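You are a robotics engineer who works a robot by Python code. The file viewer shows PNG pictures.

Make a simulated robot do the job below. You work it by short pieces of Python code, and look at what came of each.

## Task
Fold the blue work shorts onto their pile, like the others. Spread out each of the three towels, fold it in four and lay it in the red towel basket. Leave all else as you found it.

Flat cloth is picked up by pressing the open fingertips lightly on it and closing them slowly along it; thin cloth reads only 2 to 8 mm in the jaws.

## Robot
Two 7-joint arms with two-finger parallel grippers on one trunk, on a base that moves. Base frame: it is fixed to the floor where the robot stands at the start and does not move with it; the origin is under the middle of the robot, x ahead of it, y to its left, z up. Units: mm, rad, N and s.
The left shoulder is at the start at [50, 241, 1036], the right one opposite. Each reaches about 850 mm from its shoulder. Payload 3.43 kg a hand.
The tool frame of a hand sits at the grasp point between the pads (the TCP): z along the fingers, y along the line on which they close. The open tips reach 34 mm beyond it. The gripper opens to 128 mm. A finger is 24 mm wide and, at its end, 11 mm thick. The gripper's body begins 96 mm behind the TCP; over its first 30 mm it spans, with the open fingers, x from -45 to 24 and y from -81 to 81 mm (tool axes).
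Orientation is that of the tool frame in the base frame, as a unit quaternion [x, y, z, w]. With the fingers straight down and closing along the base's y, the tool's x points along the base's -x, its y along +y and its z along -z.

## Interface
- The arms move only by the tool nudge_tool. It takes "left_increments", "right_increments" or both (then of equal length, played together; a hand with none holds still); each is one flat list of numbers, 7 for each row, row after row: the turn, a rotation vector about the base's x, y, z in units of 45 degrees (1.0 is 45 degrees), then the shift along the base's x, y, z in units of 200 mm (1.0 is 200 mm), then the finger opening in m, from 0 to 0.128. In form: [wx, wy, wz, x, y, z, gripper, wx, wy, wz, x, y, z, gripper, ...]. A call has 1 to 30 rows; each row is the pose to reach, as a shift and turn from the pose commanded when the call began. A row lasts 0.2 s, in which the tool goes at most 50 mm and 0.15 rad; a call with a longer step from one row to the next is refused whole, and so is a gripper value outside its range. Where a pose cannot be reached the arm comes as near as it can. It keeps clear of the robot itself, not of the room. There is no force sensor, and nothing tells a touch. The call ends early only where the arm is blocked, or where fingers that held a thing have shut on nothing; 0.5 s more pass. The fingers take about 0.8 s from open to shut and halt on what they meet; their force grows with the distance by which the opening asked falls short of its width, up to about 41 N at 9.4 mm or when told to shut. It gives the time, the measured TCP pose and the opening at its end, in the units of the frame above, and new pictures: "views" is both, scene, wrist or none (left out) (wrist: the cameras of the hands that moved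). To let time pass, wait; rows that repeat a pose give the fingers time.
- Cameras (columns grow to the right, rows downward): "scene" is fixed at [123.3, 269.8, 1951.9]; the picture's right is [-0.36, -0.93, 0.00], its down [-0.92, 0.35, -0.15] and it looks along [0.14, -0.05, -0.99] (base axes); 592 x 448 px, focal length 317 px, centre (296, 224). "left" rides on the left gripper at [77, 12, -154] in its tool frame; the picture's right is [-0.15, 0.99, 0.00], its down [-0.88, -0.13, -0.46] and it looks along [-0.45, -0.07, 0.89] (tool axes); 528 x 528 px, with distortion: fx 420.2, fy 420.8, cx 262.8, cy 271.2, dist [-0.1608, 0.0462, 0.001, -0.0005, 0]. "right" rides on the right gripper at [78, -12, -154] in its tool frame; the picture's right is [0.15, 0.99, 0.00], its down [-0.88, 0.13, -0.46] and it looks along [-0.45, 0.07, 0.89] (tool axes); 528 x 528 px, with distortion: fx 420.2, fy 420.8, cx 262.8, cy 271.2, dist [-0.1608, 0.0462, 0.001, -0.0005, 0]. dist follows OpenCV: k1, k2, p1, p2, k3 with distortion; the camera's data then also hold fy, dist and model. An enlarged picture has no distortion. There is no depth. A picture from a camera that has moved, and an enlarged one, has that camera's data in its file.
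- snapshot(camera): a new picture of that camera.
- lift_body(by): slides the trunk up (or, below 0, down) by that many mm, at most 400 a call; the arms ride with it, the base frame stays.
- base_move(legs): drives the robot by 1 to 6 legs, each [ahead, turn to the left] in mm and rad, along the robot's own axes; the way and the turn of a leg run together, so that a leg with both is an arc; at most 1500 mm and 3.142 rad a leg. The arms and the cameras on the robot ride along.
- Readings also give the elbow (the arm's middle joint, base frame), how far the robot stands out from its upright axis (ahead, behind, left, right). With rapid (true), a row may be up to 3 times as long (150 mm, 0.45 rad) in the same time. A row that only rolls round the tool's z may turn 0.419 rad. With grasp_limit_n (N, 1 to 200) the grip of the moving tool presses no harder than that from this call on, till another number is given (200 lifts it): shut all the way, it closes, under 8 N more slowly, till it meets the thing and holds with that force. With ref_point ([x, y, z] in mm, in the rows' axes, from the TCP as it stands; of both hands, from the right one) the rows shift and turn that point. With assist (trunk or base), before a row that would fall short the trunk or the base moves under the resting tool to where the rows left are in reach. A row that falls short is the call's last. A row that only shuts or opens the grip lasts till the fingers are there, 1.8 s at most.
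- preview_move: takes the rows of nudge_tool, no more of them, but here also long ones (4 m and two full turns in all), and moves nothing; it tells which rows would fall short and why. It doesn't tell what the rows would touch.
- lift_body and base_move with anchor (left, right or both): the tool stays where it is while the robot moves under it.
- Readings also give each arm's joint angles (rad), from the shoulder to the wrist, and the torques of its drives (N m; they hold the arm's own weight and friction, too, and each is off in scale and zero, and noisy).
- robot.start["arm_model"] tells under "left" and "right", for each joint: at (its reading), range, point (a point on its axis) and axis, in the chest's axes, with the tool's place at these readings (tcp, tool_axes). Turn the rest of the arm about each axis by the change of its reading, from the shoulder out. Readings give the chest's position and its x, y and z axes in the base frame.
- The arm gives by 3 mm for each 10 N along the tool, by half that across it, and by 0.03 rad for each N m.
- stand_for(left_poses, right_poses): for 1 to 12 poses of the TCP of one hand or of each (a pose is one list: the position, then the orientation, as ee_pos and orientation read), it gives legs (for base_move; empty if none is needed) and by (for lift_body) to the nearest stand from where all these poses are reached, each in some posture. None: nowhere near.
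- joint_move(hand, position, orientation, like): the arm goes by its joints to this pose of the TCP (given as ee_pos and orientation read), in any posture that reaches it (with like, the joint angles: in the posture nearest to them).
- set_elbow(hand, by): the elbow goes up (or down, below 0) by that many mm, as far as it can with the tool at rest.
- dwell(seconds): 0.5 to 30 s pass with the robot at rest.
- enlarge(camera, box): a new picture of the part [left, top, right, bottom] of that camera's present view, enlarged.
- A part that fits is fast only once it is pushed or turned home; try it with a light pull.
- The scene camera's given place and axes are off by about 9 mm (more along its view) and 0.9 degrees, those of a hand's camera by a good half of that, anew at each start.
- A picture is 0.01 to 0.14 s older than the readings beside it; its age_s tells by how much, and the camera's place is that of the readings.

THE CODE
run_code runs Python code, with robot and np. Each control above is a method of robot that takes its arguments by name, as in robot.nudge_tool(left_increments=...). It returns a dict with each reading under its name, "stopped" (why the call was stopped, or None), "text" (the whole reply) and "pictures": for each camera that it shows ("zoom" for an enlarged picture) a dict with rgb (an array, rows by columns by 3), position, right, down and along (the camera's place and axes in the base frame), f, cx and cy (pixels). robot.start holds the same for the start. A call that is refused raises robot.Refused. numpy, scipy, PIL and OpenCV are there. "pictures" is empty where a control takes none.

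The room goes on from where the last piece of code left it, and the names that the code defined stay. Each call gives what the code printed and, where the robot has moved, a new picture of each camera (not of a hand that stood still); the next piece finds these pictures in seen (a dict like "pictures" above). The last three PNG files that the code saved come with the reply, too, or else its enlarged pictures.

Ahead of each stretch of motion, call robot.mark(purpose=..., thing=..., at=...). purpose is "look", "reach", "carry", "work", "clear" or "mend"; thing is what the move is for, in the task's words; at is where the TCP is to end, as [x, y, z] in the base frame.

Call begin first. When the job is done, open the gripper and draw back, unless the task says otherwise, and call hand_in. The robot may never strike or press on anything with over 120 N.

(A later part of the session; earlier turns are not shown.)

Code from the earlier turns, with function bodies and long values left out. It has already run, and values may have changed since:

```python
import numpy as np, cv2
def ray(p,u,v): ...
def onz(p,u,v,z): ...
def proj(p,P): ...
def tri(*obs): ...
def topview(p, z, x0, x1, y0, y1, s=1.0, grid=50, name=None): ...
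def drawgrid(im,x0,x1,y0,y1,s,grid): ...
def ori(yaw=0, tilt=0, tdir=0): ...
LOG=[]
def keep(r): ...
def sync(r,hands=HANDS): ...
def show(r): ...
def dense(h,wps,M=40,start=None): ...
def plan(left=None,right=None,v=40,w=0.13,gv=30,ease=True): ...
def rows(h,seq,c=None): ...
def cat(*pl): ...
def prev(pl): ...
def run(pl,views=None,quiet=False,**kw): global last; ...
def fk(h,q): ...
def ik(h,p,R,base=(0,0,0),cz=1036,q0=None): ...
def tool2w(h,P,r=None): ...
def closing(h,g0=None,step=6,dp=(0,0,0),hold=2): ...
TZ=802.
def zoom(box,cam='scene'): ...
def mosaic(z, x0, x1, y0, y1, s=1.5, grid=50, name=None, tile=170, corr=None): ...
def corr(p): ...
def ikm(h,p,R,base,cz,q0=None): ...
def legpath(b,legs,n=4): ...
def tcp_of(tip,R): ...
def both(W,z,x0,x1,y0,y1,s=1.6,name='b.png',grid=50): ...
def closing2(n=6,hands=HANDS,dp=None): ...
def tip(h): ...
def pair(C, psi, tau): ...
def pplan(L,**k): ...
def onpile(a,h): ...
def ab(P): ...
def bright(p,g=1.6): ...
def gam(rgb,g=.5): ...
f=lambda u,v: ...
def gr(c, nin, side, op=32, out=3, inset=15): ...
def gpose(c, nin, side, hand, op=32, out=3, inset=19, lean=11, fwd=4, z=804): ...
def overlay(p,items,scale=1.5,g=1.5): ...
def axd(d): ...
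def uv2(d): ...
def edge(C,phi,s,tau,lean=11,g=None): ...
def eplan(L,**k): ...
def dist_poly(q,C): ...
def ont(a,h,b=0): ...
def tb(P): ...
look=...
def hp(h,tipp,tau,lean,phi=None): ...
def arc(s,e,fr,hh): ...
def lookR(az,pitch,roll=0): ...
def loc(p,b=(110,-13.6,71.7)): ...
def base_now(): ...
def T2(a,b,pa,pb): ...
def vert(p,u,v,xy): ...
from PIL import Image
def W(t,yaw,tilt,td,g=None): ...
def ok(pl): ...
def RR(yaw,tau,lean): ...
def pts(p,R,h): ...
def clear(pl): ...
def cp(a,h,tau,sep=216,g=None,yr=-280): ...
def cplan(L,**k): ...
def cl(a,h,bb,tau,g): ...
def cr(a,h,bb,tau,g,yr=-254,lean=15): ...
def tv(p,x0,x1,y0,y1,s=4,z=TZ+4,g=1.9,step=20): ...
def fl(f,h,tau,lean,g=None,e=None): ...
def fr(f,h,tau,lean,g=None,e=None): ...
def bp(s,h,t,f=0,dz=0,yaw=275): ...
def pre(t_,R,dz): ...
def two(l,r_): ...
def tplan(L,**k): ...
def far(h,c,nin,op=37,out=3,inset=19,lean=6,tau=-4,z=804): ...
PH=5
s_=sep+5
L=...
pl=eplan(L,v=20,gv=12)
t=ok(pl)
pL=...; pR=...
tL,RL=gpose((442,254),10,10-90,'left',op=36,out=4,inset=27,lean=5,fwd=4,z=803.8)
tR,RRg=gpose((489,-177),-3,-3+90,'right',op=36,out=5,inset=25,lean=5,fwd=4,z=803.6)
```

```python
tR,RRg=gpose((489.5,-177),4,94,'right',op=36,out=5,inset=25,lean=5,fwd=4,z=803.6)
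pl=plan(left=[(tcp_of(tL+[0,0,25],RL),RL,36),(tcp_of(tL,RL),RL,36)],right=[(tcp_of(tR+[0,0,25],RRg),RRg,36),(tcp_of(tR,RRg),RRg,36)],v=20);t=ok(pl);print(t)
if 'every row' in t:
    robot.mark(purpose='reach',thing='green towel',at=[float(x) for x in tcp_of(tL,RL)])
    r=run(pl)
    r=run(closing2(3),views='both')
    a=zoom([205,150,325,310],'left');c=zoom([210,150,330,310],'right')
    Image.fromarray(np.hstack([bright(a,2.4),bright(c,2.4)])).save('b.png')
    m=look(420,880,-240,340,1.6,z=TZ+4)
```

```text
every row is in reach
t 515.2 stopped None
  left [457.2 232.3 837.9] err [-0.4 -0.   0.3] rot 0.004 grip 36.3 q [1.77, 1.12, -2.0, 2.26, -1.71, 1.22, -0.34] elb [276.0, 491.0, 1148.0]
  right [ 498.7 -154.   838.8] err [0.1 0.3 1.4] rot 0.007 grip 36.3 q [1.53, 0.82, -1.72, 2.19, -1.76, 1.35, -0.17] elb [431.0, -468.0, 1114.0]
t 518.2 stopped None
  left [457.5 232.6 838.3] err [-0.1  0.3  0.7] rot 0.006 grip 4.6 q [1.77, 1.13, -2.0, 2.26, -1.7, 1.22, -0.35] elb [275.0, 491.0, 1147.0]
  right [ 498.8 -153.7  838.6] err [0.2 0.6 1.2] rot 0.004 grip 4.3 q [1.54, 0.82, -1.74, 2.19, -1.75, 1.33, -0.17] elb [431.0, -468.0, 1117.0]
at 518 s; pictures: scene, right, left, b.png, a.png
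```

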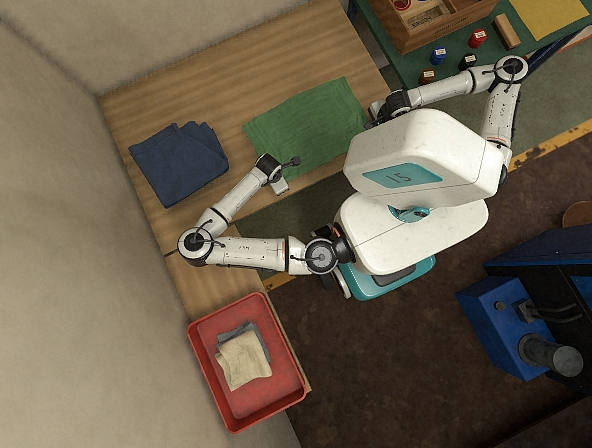

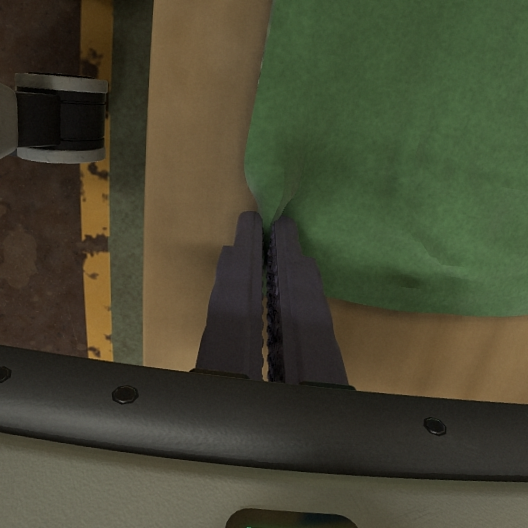

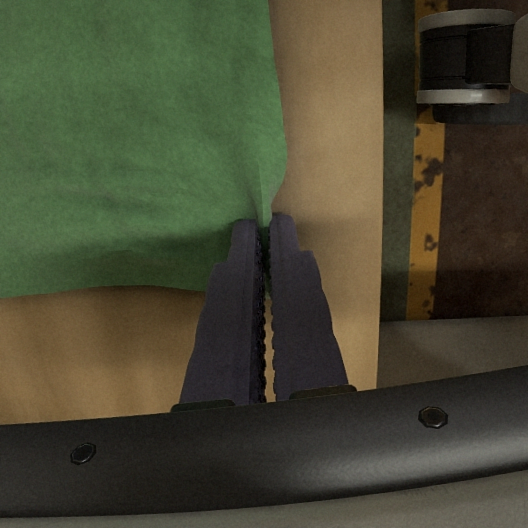

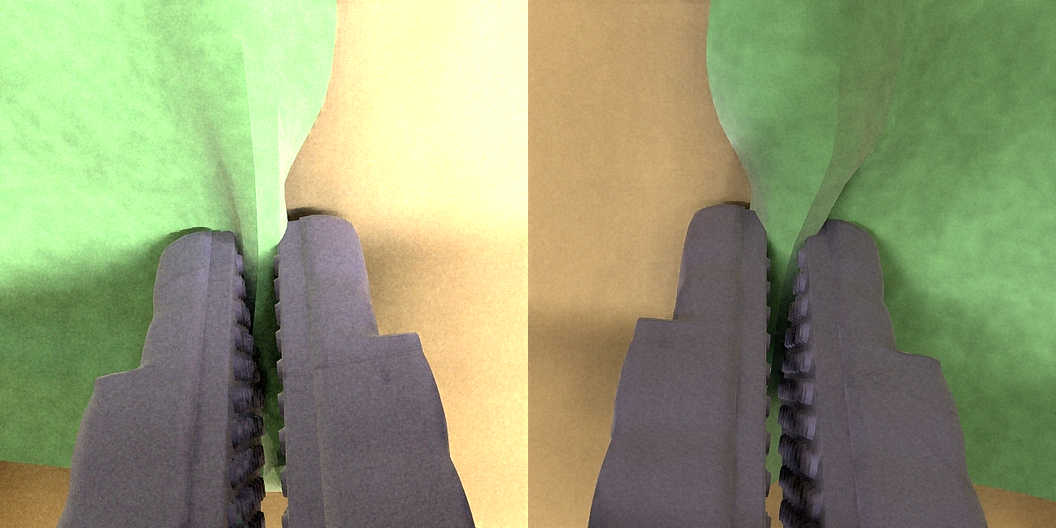

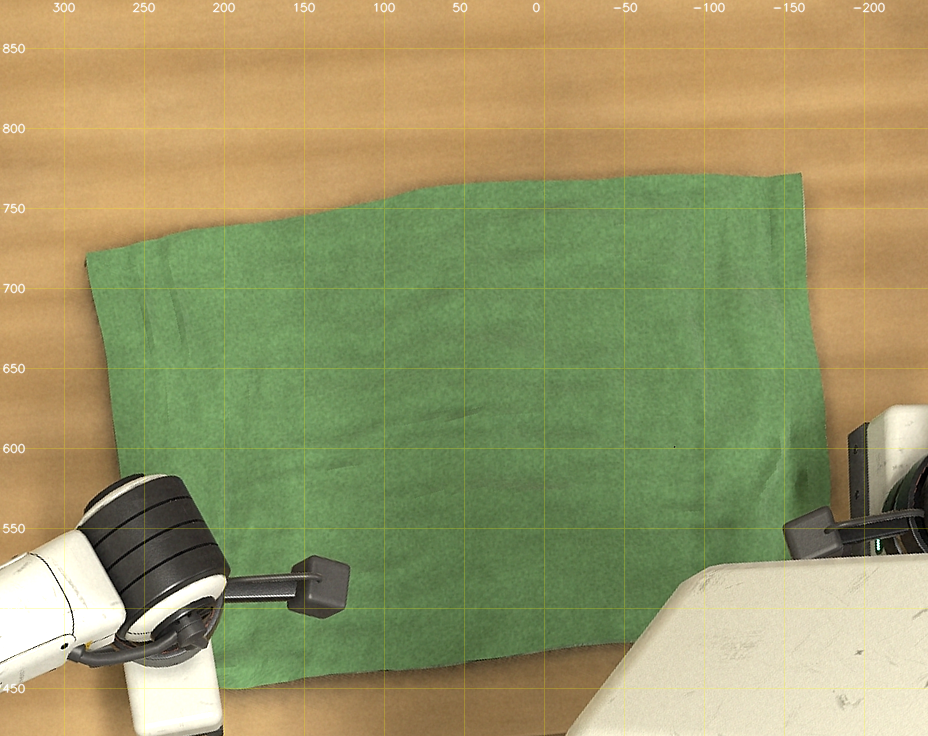

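```python
sL,sR=tip('left'),tip('right')
eL=np.array([703,254,802.]);eR=np.array([746,-136,802.])
def fl(f,h,tau,lean,g=None):
    p=sL*(1-f)+eL*f;p[2]=TZ+h;R=hp('left',p,tau,lean,10-3*min(f,1))[1];return (tcp_of(p,R),R,g)
def fr(f,h,tau,lean,g=None):
    p=sR*(1-f)+eR*f;p[2]=TZ+h;R=hp('right',p,tau,lean,4)[1];return (tcp_of(p,R),R,g)
A=[(.07,42),(.27,85),(.5,98),(.72,82),(.87,54),(.95,36)]
wl=[fl(f,h,4-2*f,5) for f,h in A];wr=[fr(f,h,4-2*f,5) for f,h in A]
print(ok(plan(left=wl+[fl(1,16,2,5),fl(1.16,22,8,5)],right=wr+[fr(1,16,2,5),fr(1.16,22,8,5)],v=20)))
pl=plan(left=wl,right=wr,v=20);t=ok(pl);print(t,len(pl['left']))
if 'every row' in t:
    robot.mark(purpose='work',thing='green towel',at=[float(x) for x in fl(1,16,2,5)[0]])
    r=run(pl,views='both')
    m=look(520,860,-240,340,1.6,z=TZ+4)
```

```text
every row is in reach
every row is in reach 16
t 522.0 stopped None
  left [689.  254.9 871.7] err [-0.3 -0.7 -0.1] rot 0.003 grip 4.6 q [1.68, 0.59, -1.84, 1.16, -1.35, 1.33, -1.0] elb [402.0, 387.0, 1150.0]
  right [ 732.4 -139.7  871.8] err [-0.3  0.1 -0. ] rot 0.002 grip 4.3 q [1.56, 0.39, -1.62, 1.05, -1.51, 1.43, -0.9] elb [491.0, -349.0, 1122.0]
at 522 s; pictures: scene, right, left, a.png
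```

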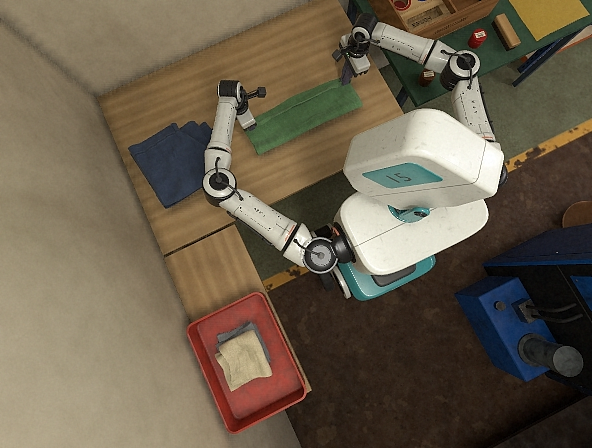

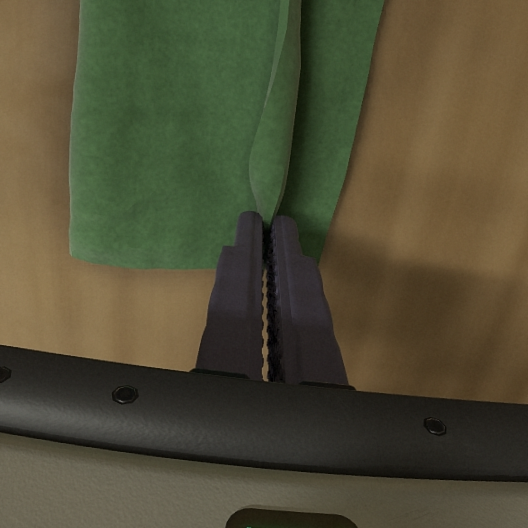

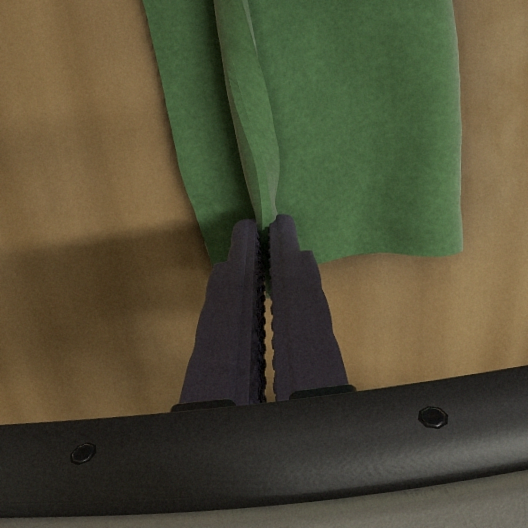

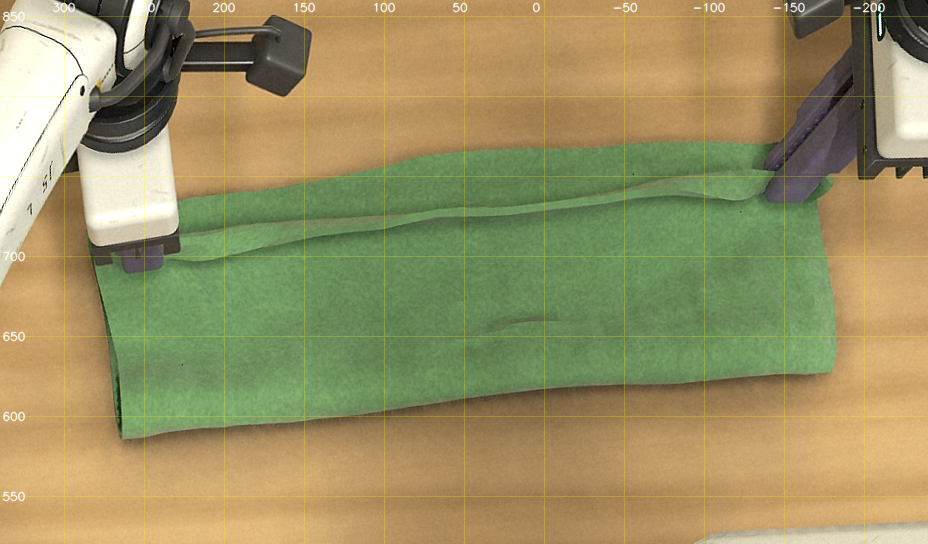

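```python
wl=[fl(.975,18,2,5),fl(.98,18,2,5,26),fl(1.14,23,8,5,28),fl(1.12,72,10,5,36)]
wr=[fr(.98,18,2,5),fr(.985,18,2,5,26),fr(1.14,23,8,5,28),fr(1.12,72,10,5,36)]
pl=plan(left=wl,right=wr,v=18,gv=12);t=ok(pl);print(t,len(pl['left']))
if 'every row' in t:
    r=run(pl,views='both')
    m=look(520,860,-240,340,1.6,z=TZ+6)
```

```text
every row is in reach 10
t 524.7 stopped None
  left [726.  259.1 907.6] err [ 0.1 -0.   0.2] rot 0.007 grip 36.6 q [1.74, 0.58, -1.85, 1.12, -1.38, 1.28, -1.03] elb [404.0, 382.0, 1165.0]
  right [ 769.8 -137.3  907.9] err [0.  0.2 0.5] rot 0.006 grip 36.3 q [1.61, 0.37, -1.6, 1.01, -1.56, 1.39, -0.93] elb [492.0, -343.0, 1137.0]
at 525 s; pictures: scene, right, left, a.png
```

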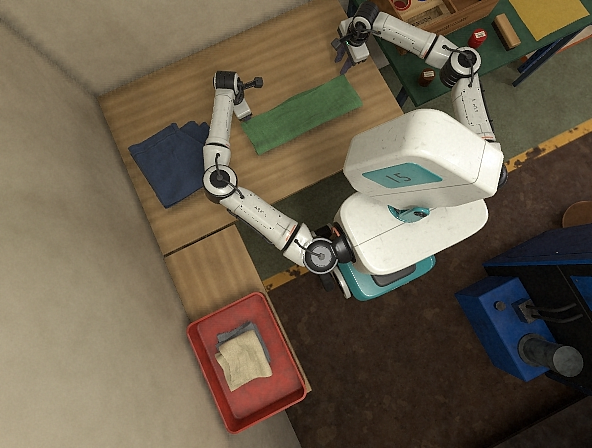

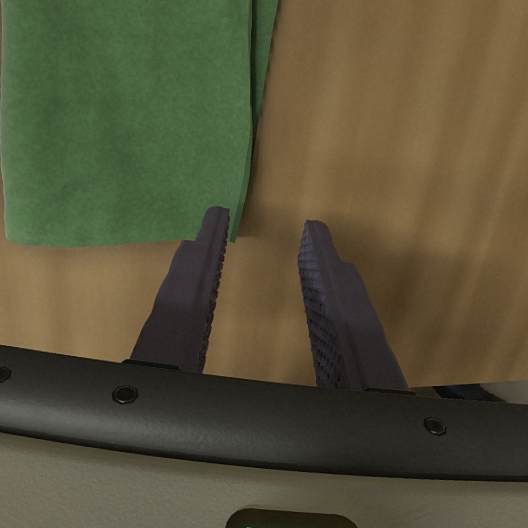

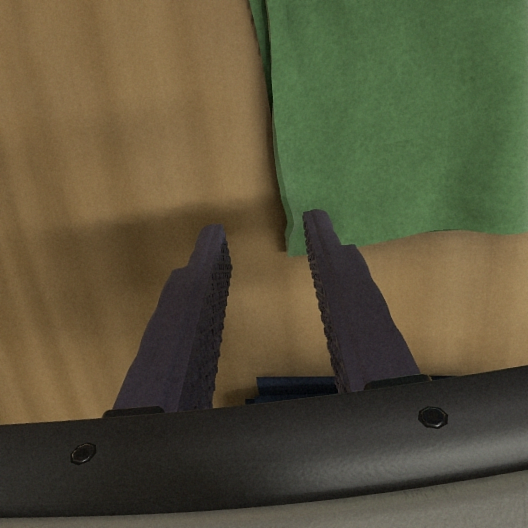

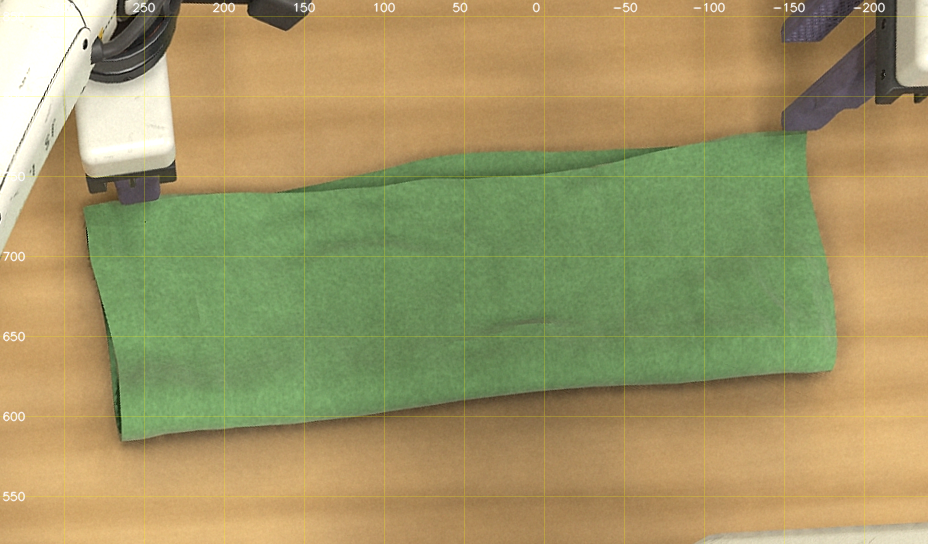

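```python
idx=[i for i,(c,p,pos,R) in enumerate(LOG) if c=='left' and pos[1]>500 and pos[0]<100];print([(i,LOG[i][2].round(0).tolist()) for i in idx[-4:]])
p1=LOG[idx[-2]][1];p2=LOG[idx[-1]][1]
a=cv2.resize(bright(p1,2.2)[40:200,50:290],None,fx=4,fy=4,interpolation=cv2.INTER_CUBIC);c=cv2.resize(bright(p2,2.2)[10:130,40:220],None,fx=16/3,fy=16/3,interpolation=cv2.INTER_CUBIC)
Image.fromarray(np.vstack([a,c])).save('a.png')
for n,u,v in (('low corner',130,93),('top inner',74,102),('top outer',75,134)):
    o,dd=ray(p1,u,v);print(n,[(o+dd*(z-o[2])/dd[2]).round(0).tolist() for z in (810,825,840,855)])
print(p1['position'],p2['position'])
```

```text
[(100, [-139.0, 537.0, 854.0]), (101, [-186.0, 532.0, 1007.0]), (136, [-21.0, 551.0, 874.0]), (137, [58.0, 529.0, 1039.0])]
low corner [[-157.0, 615.0, 810.0], [-139.0, 616.0, 825.0], [-121.0, 618.0, 840.0], [-103.0, 620.0, 855.0]]
top inner [[-221.0, 611.0, 810.0], [-198.0, 613.0, 825.0], [-175.0, 615.0, 840.0], [-152.0, 617.0, 855.0]]
top outer [[-230.0, 587.0, 810.0], [-206.0, 591.0, 825.0], [-182.0, 595.0, 840.0], [-159.0, 599.0, 855.0]]
[ 65.7 635.9 997.1] [  94.6  609.2 1187.3]
at 525 s; pictures: a.png
```

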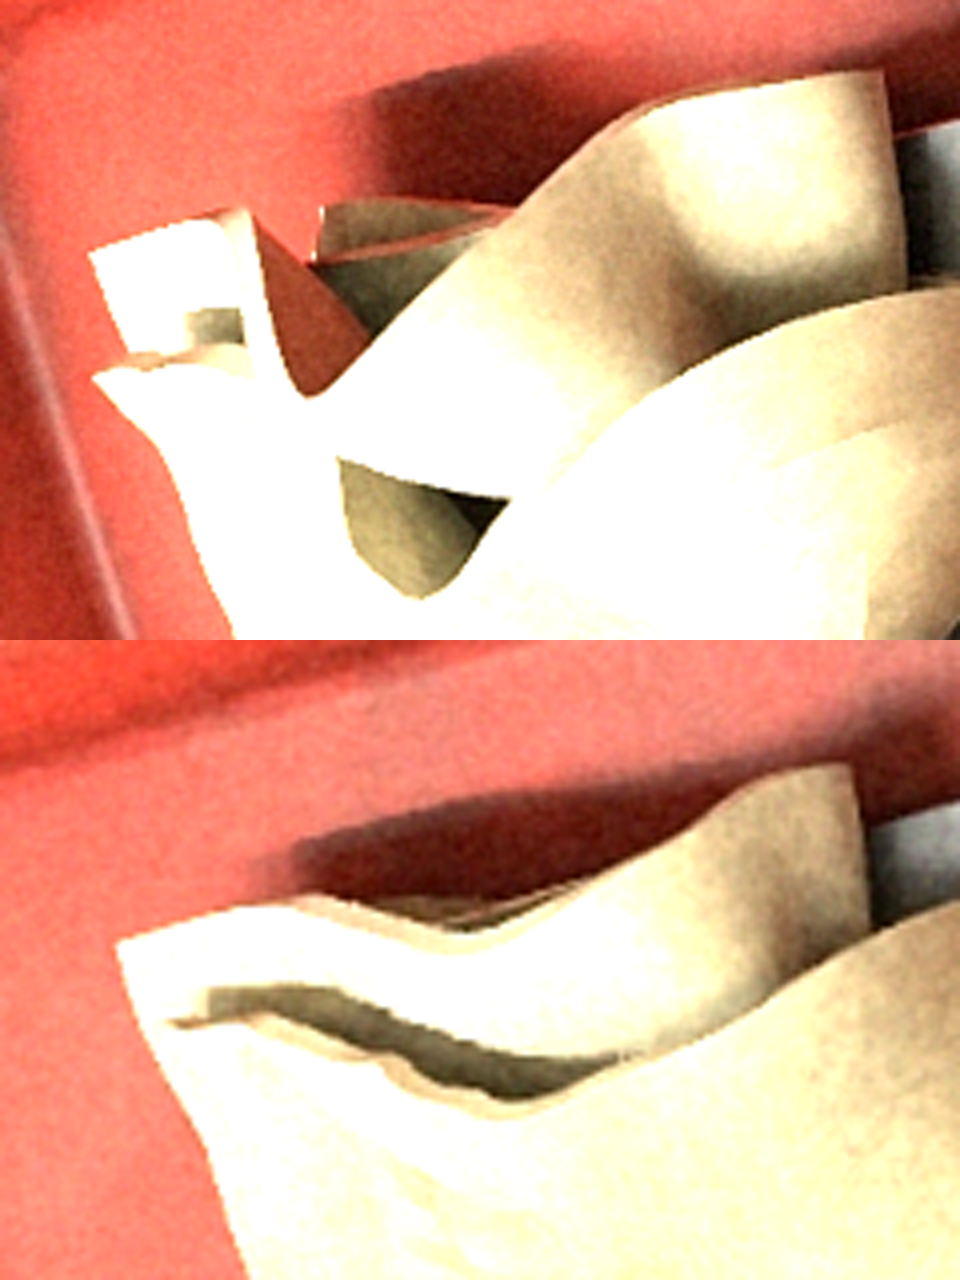

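```python
PP=np.array([683,47,TZ+3.0]);RP=ori(186,2,6)
wl=[(tcp_of((712,150,885),ori(142,5,6)),ori(142,5,6),66),(tcp_of(PP+[0,0,55],RP),RP,92)]
wr=[((660,-230,1000),ori(-90,15,5),36),((520,-295,1090),ori(-95,20,5),36)]
pl=plan(left=wl,right=wr,v=40,w=0.14);t=ok(pl);print(t,len(pl['left']),min(clear(pl)))
if 'every row' in t:
    robot.mark(purpose='reach',thing='green towel',at=[float(x) for x in tcp_of(PP,RP)])
    r=run(pl,views='both')
    Image.fromarray(overlay(r['pictures']['left'],[(PP+[0,0,6],RP,92)],g=1.8)).save('b.png')
```

```text
every row is in reach 13 203
t 528.0 stopped None
  left [681.1  46.6 893.9] err [-0.7 -0.3 -0.1] rot 0.005 grip 92.4 q [1.77, 0.1, -1.94, 1.06, -1.25, 1.35, 0.92] elb [452.9, 246.0, 1181.0]
  right [ 519.9 -294.9 1090.4] err [-0.1  0.1  0.4] rot 0.005 grip 36.3 q [2.1, 1.23, -1.44, 2.2, -1.34, 1.78, -0.4] elb [318.0, -548.0, 1190.0]
at 528 s; pictures: scene, right, left, b.png
```

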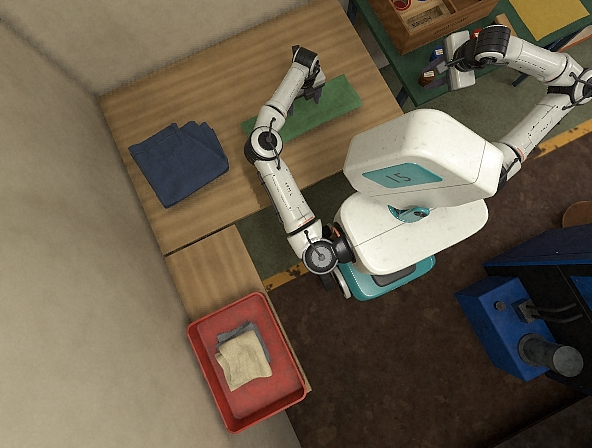

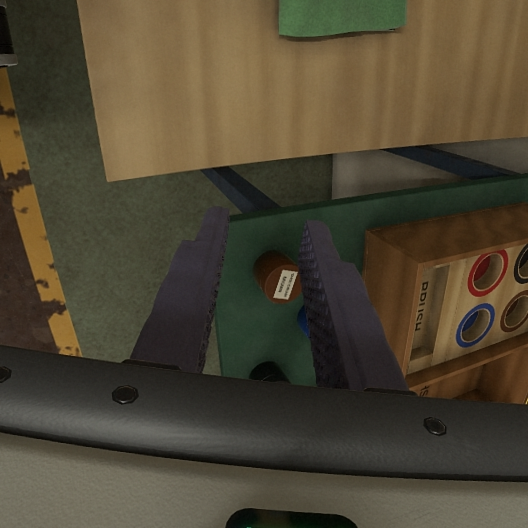

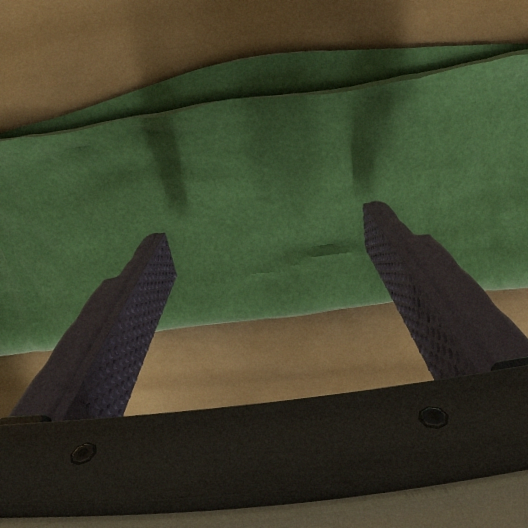

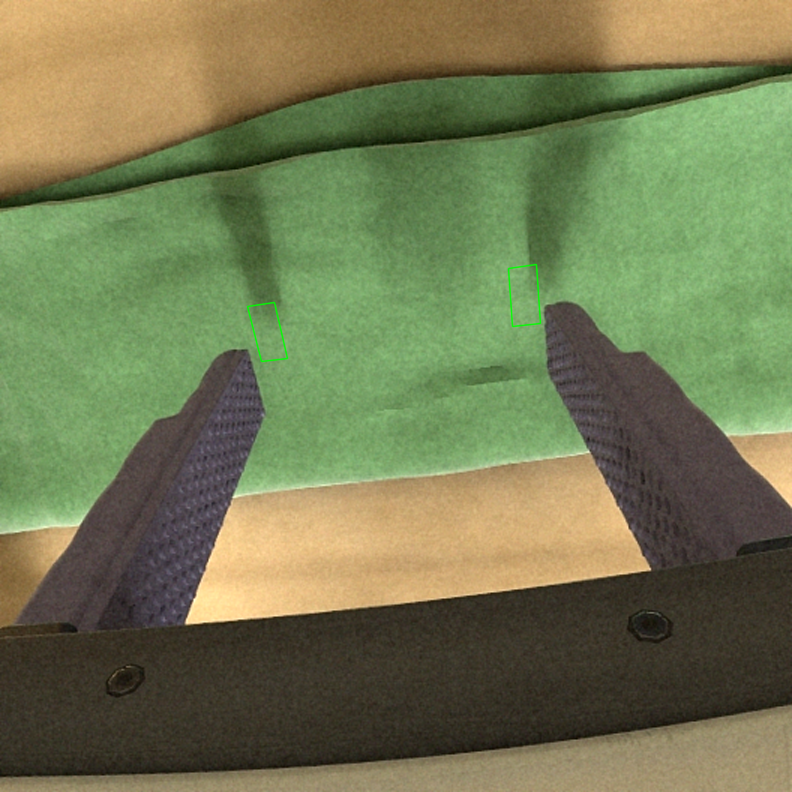

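```python
PP=np.array([682,47,TZ+2.8])
r=run(plan(left=[(tcp_of(PP,RP),RP,92)],v=16))
r=run(closing2(5,hands=('left',)),views='both')
```

```text
t 529.3 stopped None
  left [680.6  46.5 841.6] err [-0.2 -0.4  2.8] rot 0.007 grip 92.4 q [1.68, 0.09, -1.97, 1.04, -1.3, 1.27, 0.92] elb [457.0, 242.0, 1153.0]
  right [ 519.5 -294.7 1090.7] err [-0.5  0.3  0.7] rot 0.006 grip 36.3 q [2.1, 1.23, -1.44, 2.2, -1.34, 1.78, -0.4] elb [318.0, -548.0, 1191.0]
t 538.6 stopped None
  left [680.7  46.1 841.9] err [-0.1 -0.8  3.1] rot 0.004 grip 11.9 q [1.68, 0.09, -1.97, 1.04, -1.3, 1.28, 0.92] elb [457.0, 241.0, 1152.0]
  right [ 519.6 -294.8 1090.5] err [-0.4  0.2  0.5] rot 0.006 grip 36.3 q [2.1, 1.23, -1.44, 2.2, -1.34, 1.78, -0.4] elb [318.0, -548.0, 1190.0]
at 539 s; pictures: scene, left
```

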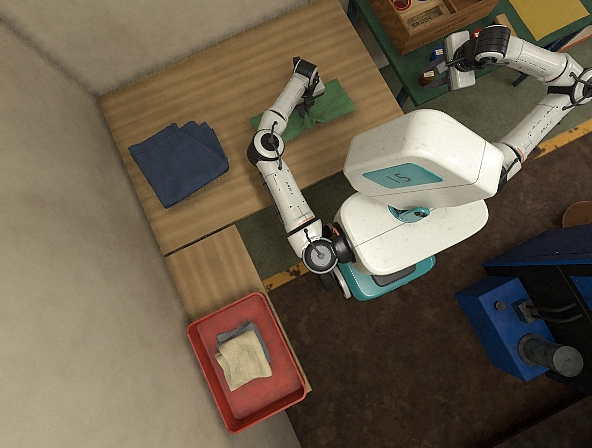

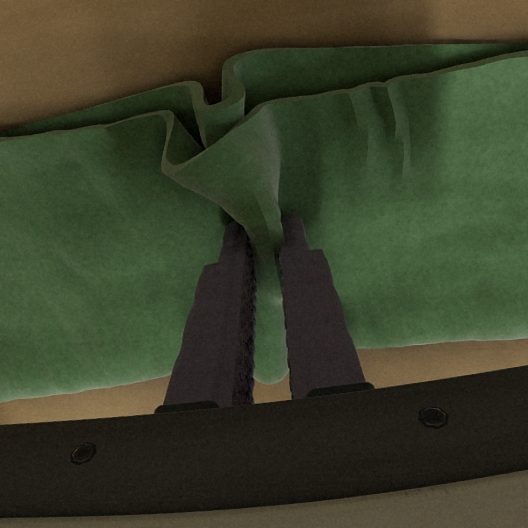

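```python
Rc=ori(209,6,15)
wl=[((681,47,920),RP,0),((665,60,1030),ori(190,3,10),0),((600,135,1135),Rc,0)]
pl=plan(left=wl,v=28);t=ok(pl);print(t)
if 'every row' in t:
    robot.mark(purpose='carry',thing='green towel',at=[float(x) for x in bp(-65,65,33)[0]])
    r=run(pl,views='both')
    zs=zoom([240,70,350,180]);Image.fromarray(bright(zs,1.6)).save('a.png')
```

```text
every row is in reach
t 542.1 stopped None
  left [ 599.7  134.8 1135.3] err [-0.3 -0.2  0.3] rot 0.002 grip 11.6 q [2.27, 0.42, -1.84, 1.37, -1.05, 1.69, 1.32] elb [366.0, 335.0, 1310.0]
  right [ 520.1 -294.8 1090.3] err [0.1 0.2 0.3] rot 0.005 grip 36.3 q [2.1, 1.23, -1.44, 2.2, -1.34, 1.77, -0.4] elb [318.0, -548.0, 1191.0]
at 542 s; pictures: scene, left, a.png
```

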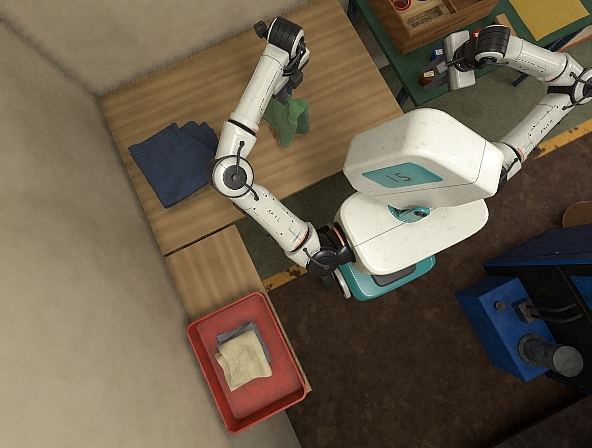

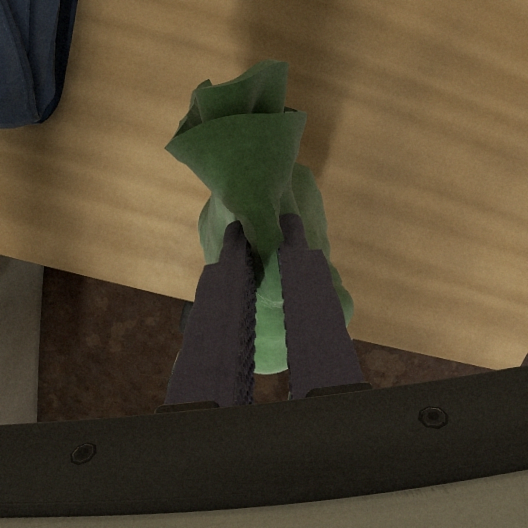

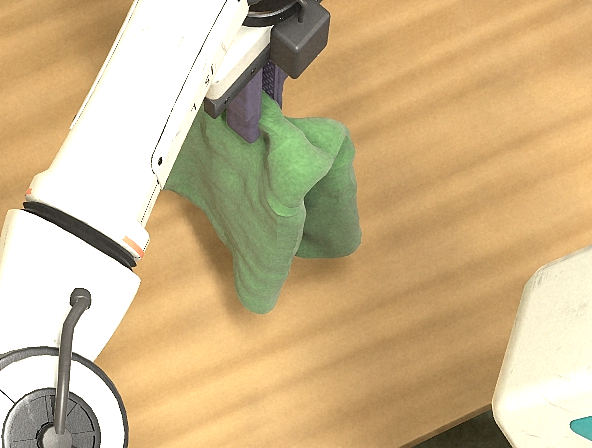

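```python
r=robot.base_move(legs=[[0,float(np.radians(65))]]);last=r;sync(r);print(r['stopped'],base_now(),tip('left'))
path=[(128,272,8),(122,238,15),(119,200,22),(86,174,26),(43,149,29),(-2,119,31),(-46,88,32),(-82,63,33)]
wl=[bp(s,h,t,f=3)+(0,) for s,h,t in path]
relb=[bp(-84,67,33,f=3)+(36,),bp(-118,87,31,f=3)+(38,),bp(-138,127,27,f=3)+(38,),bp(-130,215,14,f=-30)+(38,)]
print(ok(plan(left=wl+relb,v=25)))
pn=r['pictures']['left'] if 'left' in r['pictures'] else robot.snapshot(camera='left')['pictures']['left']
Image.fromarray(cv2.resize(bright(pn,1.6),None,fx=1.6,fy=1.6,interpolation=cv2.INTER_CUBIC)).save('a.png')
# cream's corners seen earlier from two wrist poses and the scene
print(tri((p1,74,102),(p2,62,67)),tri((p1,112,316),(p2,90,222)))
```

```text
None (119.9, -36.9, 68.85183900057893) [ 175.4  473.3 1101.1]
every row is in reach
(array([-151.3,  617.1,  855.4]), [0.2, 0.2]) (array([-149.8,  480.3,  868.8]), [1.7, 1.7])
at 549 s; pictures: scene, right, left, a.png
```

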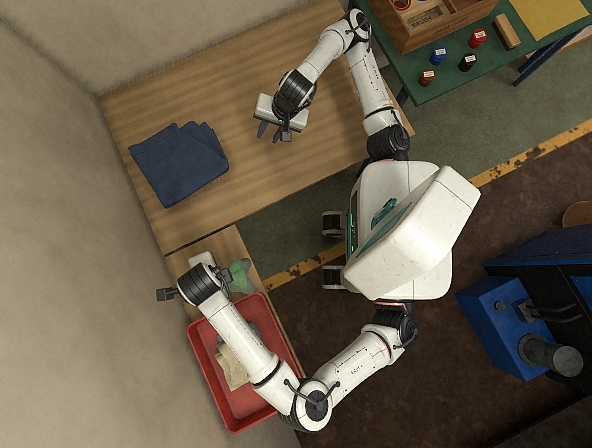

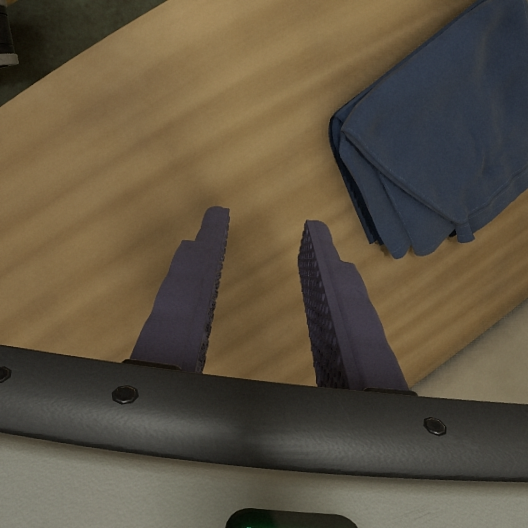

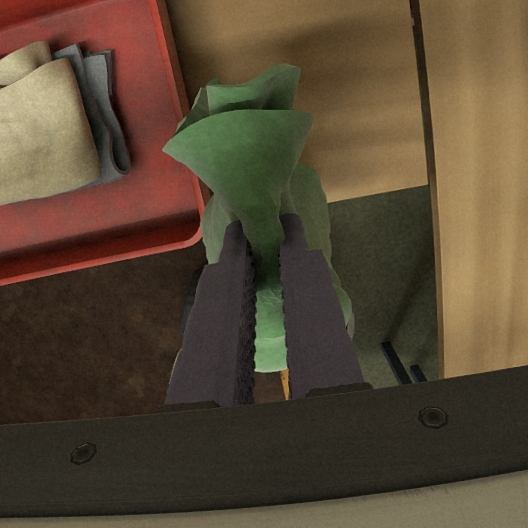

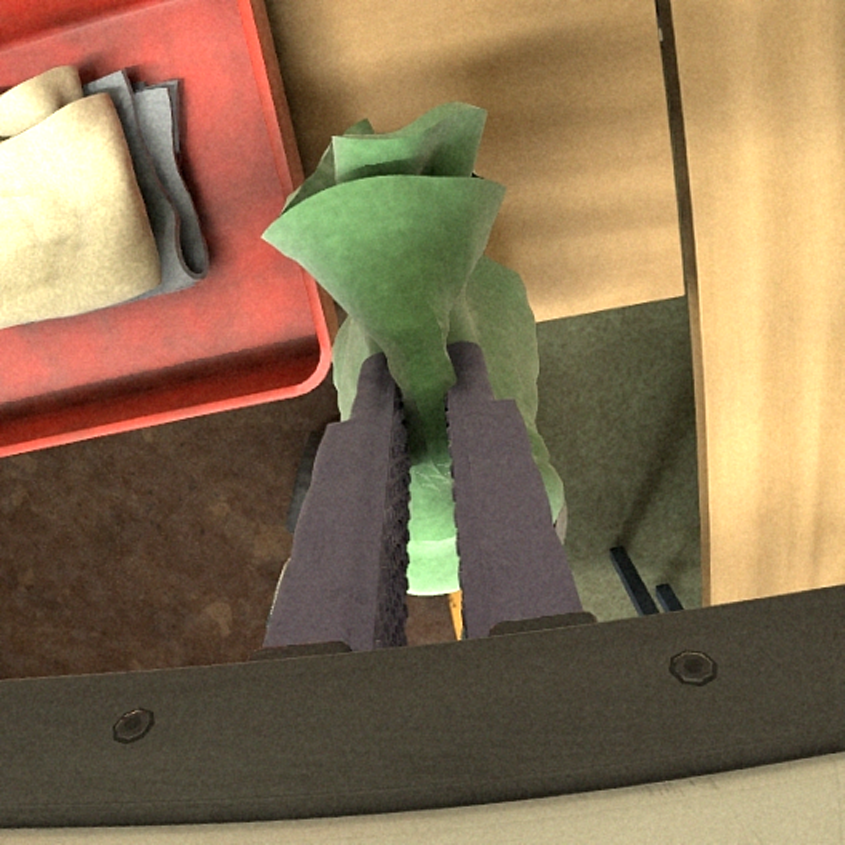

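```python
ps=corr(robot.snapshot(camera='scene')['pictures']['scene'])
for n,a,c in (('cream top fold far',(66.5,58),(225,57)),('cream inner fold far',(49,42),(199,33)),('grey top corner',(77.5,42.5),(239,37)),('grey low corner',(113,50),(278,45)),('grey loop',(125,172),(279,206))):
    print(n,tri((pn,*a),(p2,*c)))
```

```text
cream top fold far (array([ -9.6, 610.2, 845.2]), [1.5, 1.5])
cream inner fold far (array([-34.1, 631.6, 828. ]), [0.3, 0.3])
grey top corner (array([  1.1, 624.7, 836.8]), [1.1, 1.1])
grey low corner (array([ 25.8, 617.8, 800.9]), [0.7, 0.7])
grey loop (array([ 27.5, 485. , 838.5]), [0.0, 0.0])
at 551 s; pictures: none, as the robot has not moved
```

```python
path=[(135,280,6),(122,240,15),(119,202,22),(86,177,26),(43,153,29),(-2,124,31),(-44,94,32),(-78,70,33)]
wl=[bp(s,h,t,f=3)+(0,) for s,h,t in path]
pl=plan(left=wl,v=22);t=ok(pl);print(t,len(pl['left']))
if 'every row' in t:
    r=run(pl,views='both')
    m=look(-300,150,380,720,2.0,z=850,name='b.png')
```

```text
every row is in reach 23
t 555.8 stopped None
  left [-176.9  536.6  903.5] err [-0.5  0.  -0. ] rot 0.005 grip 11.2 q [1.81, 1.55, -1.9, 1.46, -1.01, 1.31, 0.27] elb [-367.0, 232.0, 1126.0]
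  right [ 526.5  211.2 1089.7] err [-0.1  0.1  0. ] rot 0.002 grip 36.3 q [2.09, 1.22, -1.44, 2.2, -1.34, 1.77, -0.4] elb [667.0, -81.0, 1191.0]
at 557 s; pictures: scene, left, b.png
```

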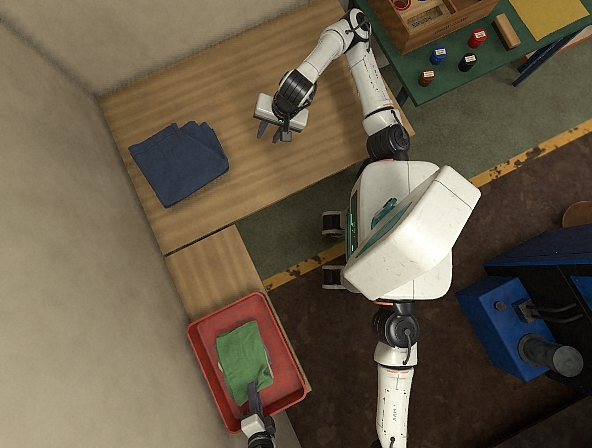

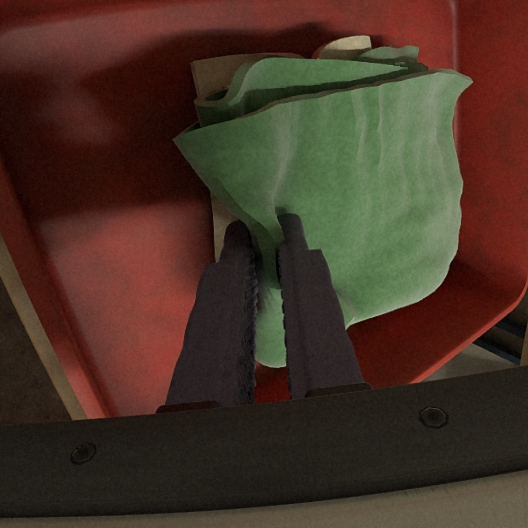

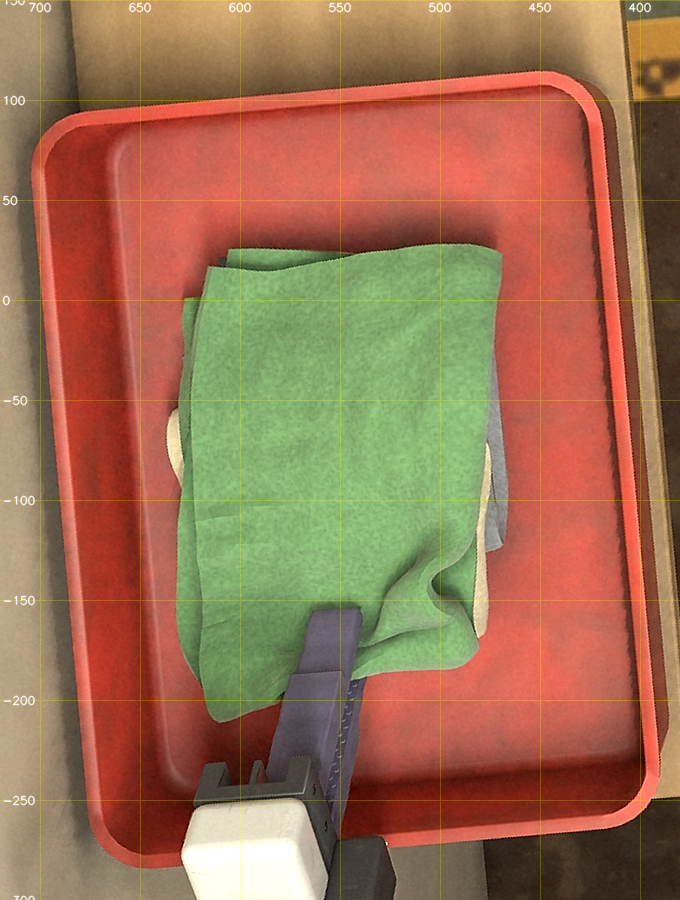

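```python
relb=[bp(-81,74,33,f=3)+(36,),bp(-118,92,31,f=3)+(38,),bp(-140,132,27,f=0)+(38,),bp(-150,220,14,f=-35)+(38,)]
pl=plan(left=relb,v=24,gv=12);t=ok(pl);print(t,len(pl['left']))
if 'every row' in t:
    robot.mark(purpose='clear',thing='green towel',at=[float(x) for x in relb[-1][0]])
    r=run(pl,views='both')
    m=look(-300,150,380,720,2.0,z=860,name='b.png')
```

```text
every row is in reach 12
t 559.6 stopped None
  left [-234.6  493.1 1058.4] err [-0.  -0.2  0.4] rot 0.002 grip 38.0 q [2.03, 1.53, -1.53, 1.52, -1.34, 1.96, 0.55] elb [-365.0, 235.0, 1142.0]
  right [ 526.4  211.2 1089.8] err [-0.2  0.1  0.1] rot 0.002 grip 36.3 q [2.09, 1.22, -1.44, 2.2, -1.34, 1.77, -0.4] elb [667.0, -81.0, 1191.0]
at 560 s; pictures: scene, left, b.png
```

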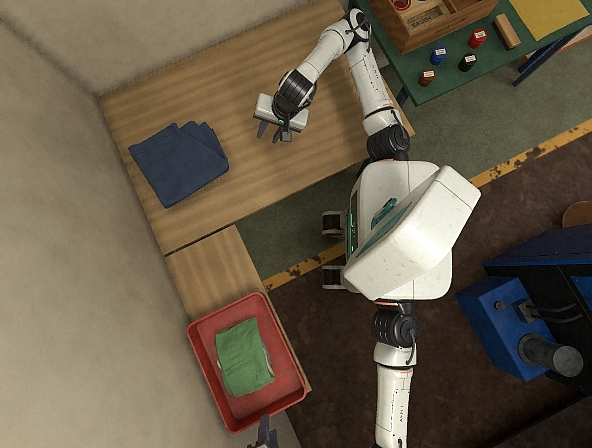

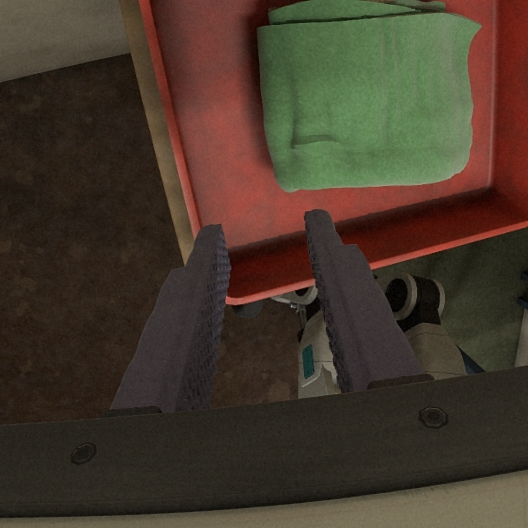

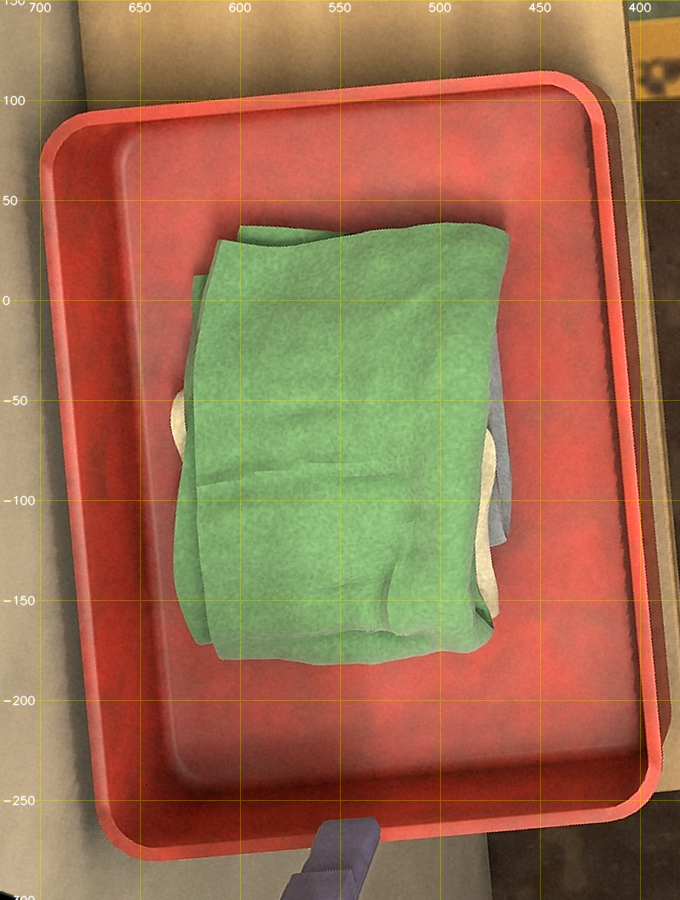

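```python
zl=zoom([235,0,505,215],'left');zs=zoom([200,305,295,410]);cs=corr(zs)
Image.fromarray(np.hstack([bright(zl,1.9)[:448],bright(zs,1.3)])).save('a.png')
z3=zoom([115,105,245,220]);z4=zoom([365,0,592,120])
Image.fromarray(np.hstack([bright(z3,1.9),bright(z4,1.3)])).save('b.png')
s0=robot.start['pictures']['scene']['rgb'];s1=robot.snapshot(camera='scene')['pictures']['scene']['rgb']
Image.fromarray(cv2.resize(np.hstack([s0,s1]),None,fx=1.5,fy=1.5,interpolation=cv2.INTER_CUBIC)).save('c.png')
pl_=robot.snapshot(camera='left')['pictures']['left'];ps=corr(robot.snapshot(camera='scene')['pictures']['scene'])
for n,uvl,XY in (('far free corner',(483,25),(30,610)),('far fold corner',(258,27),(-179,611)),('near fold corner',(286,191),(-166,474)),('near free corner',(466,168),(33,466))):
    u,v=proj(ps,[XY[0],XY[1],860])[0];print(n,tri((pl_,*uvl),(ps,u,v)))
```

```text
far free corner (array([ 29.7, 608. , 860. ]), [1.9, 1.9])
far fold corner (array([-180.8,  607.6,  858. ]), [4.2, 4.2])
near fold corner (array([-166.3,  471.5,  864.2]), [2.2, 2.2])
near free corner (array([ 32.6, 468.7, 849.8]), [1.0, 1.0])
at 560 s; pictures: a.png, b.png, c.png
```

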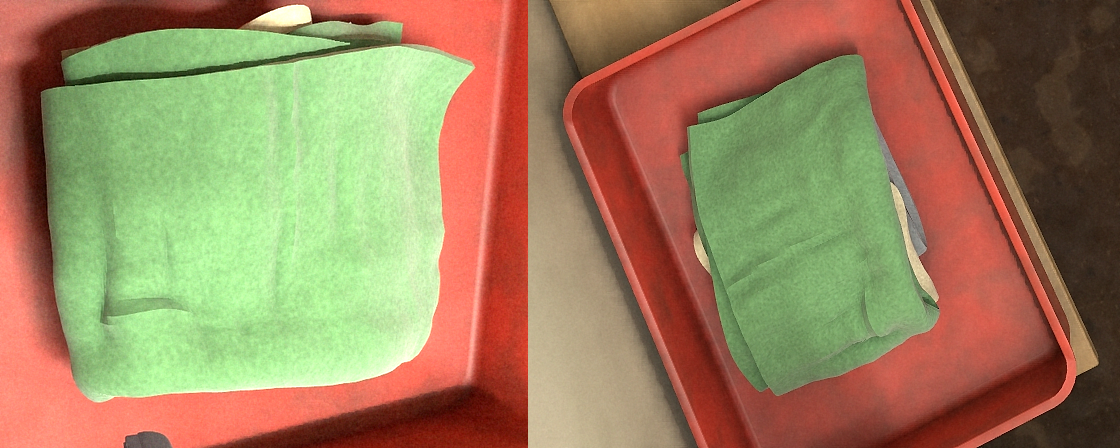

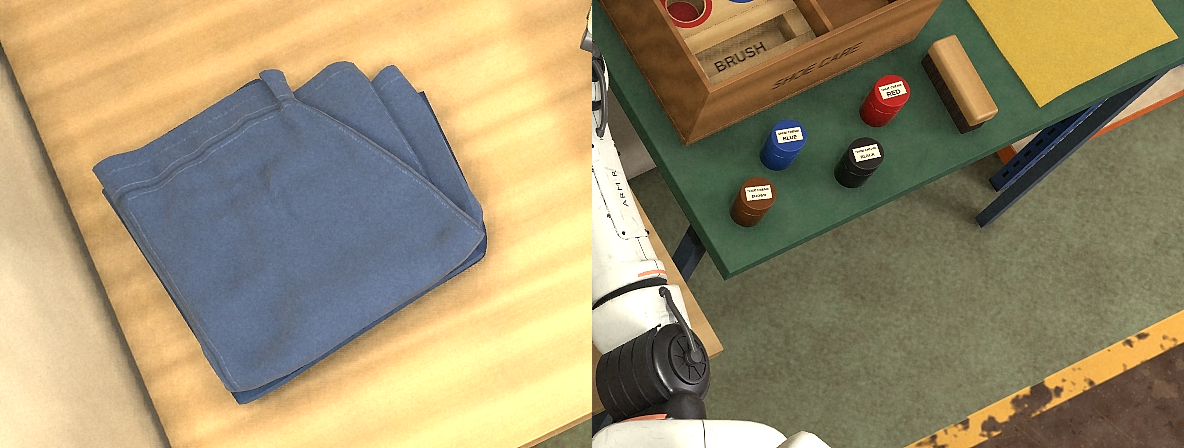

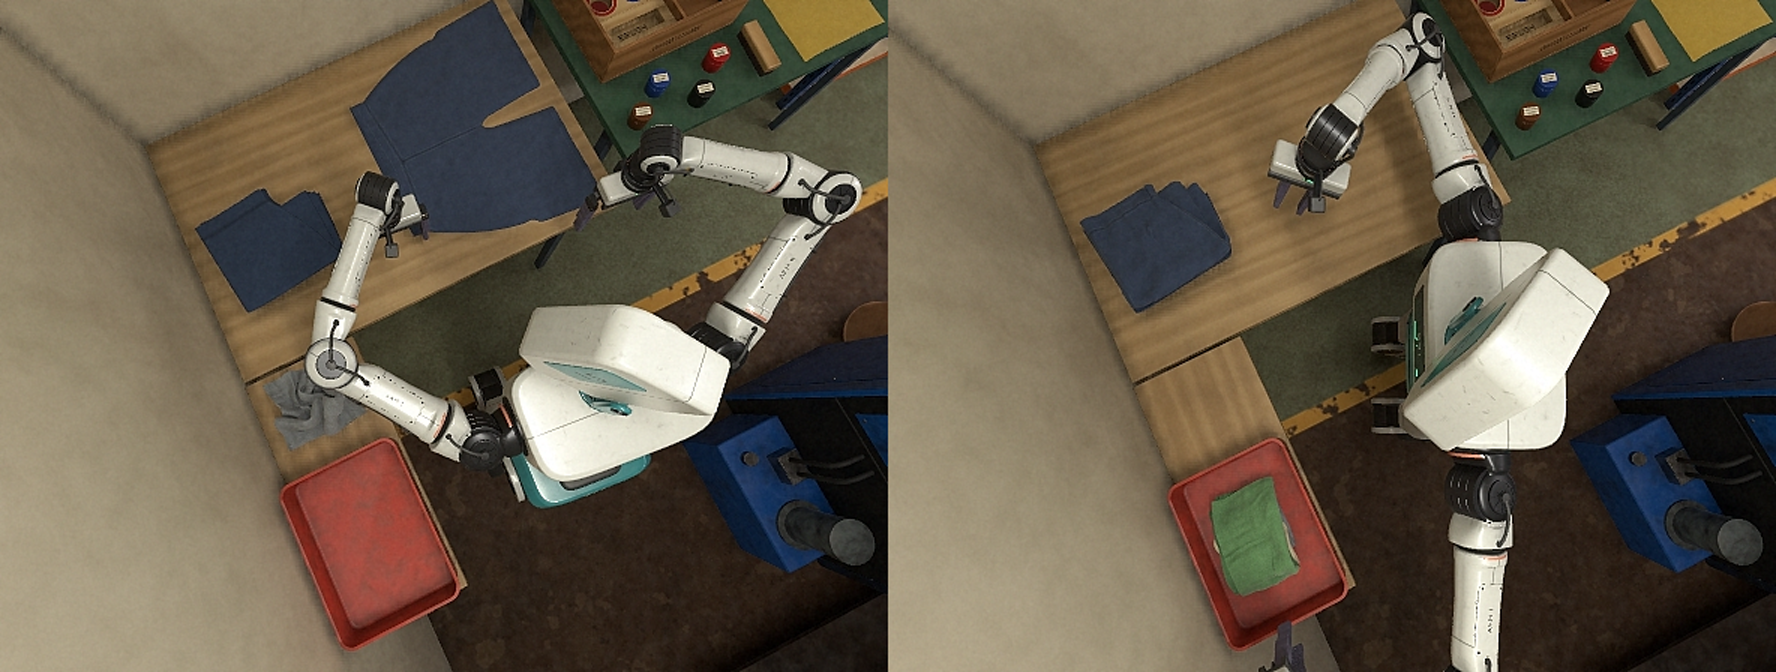

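Request:
hand_in()

```text
Handed in.
```

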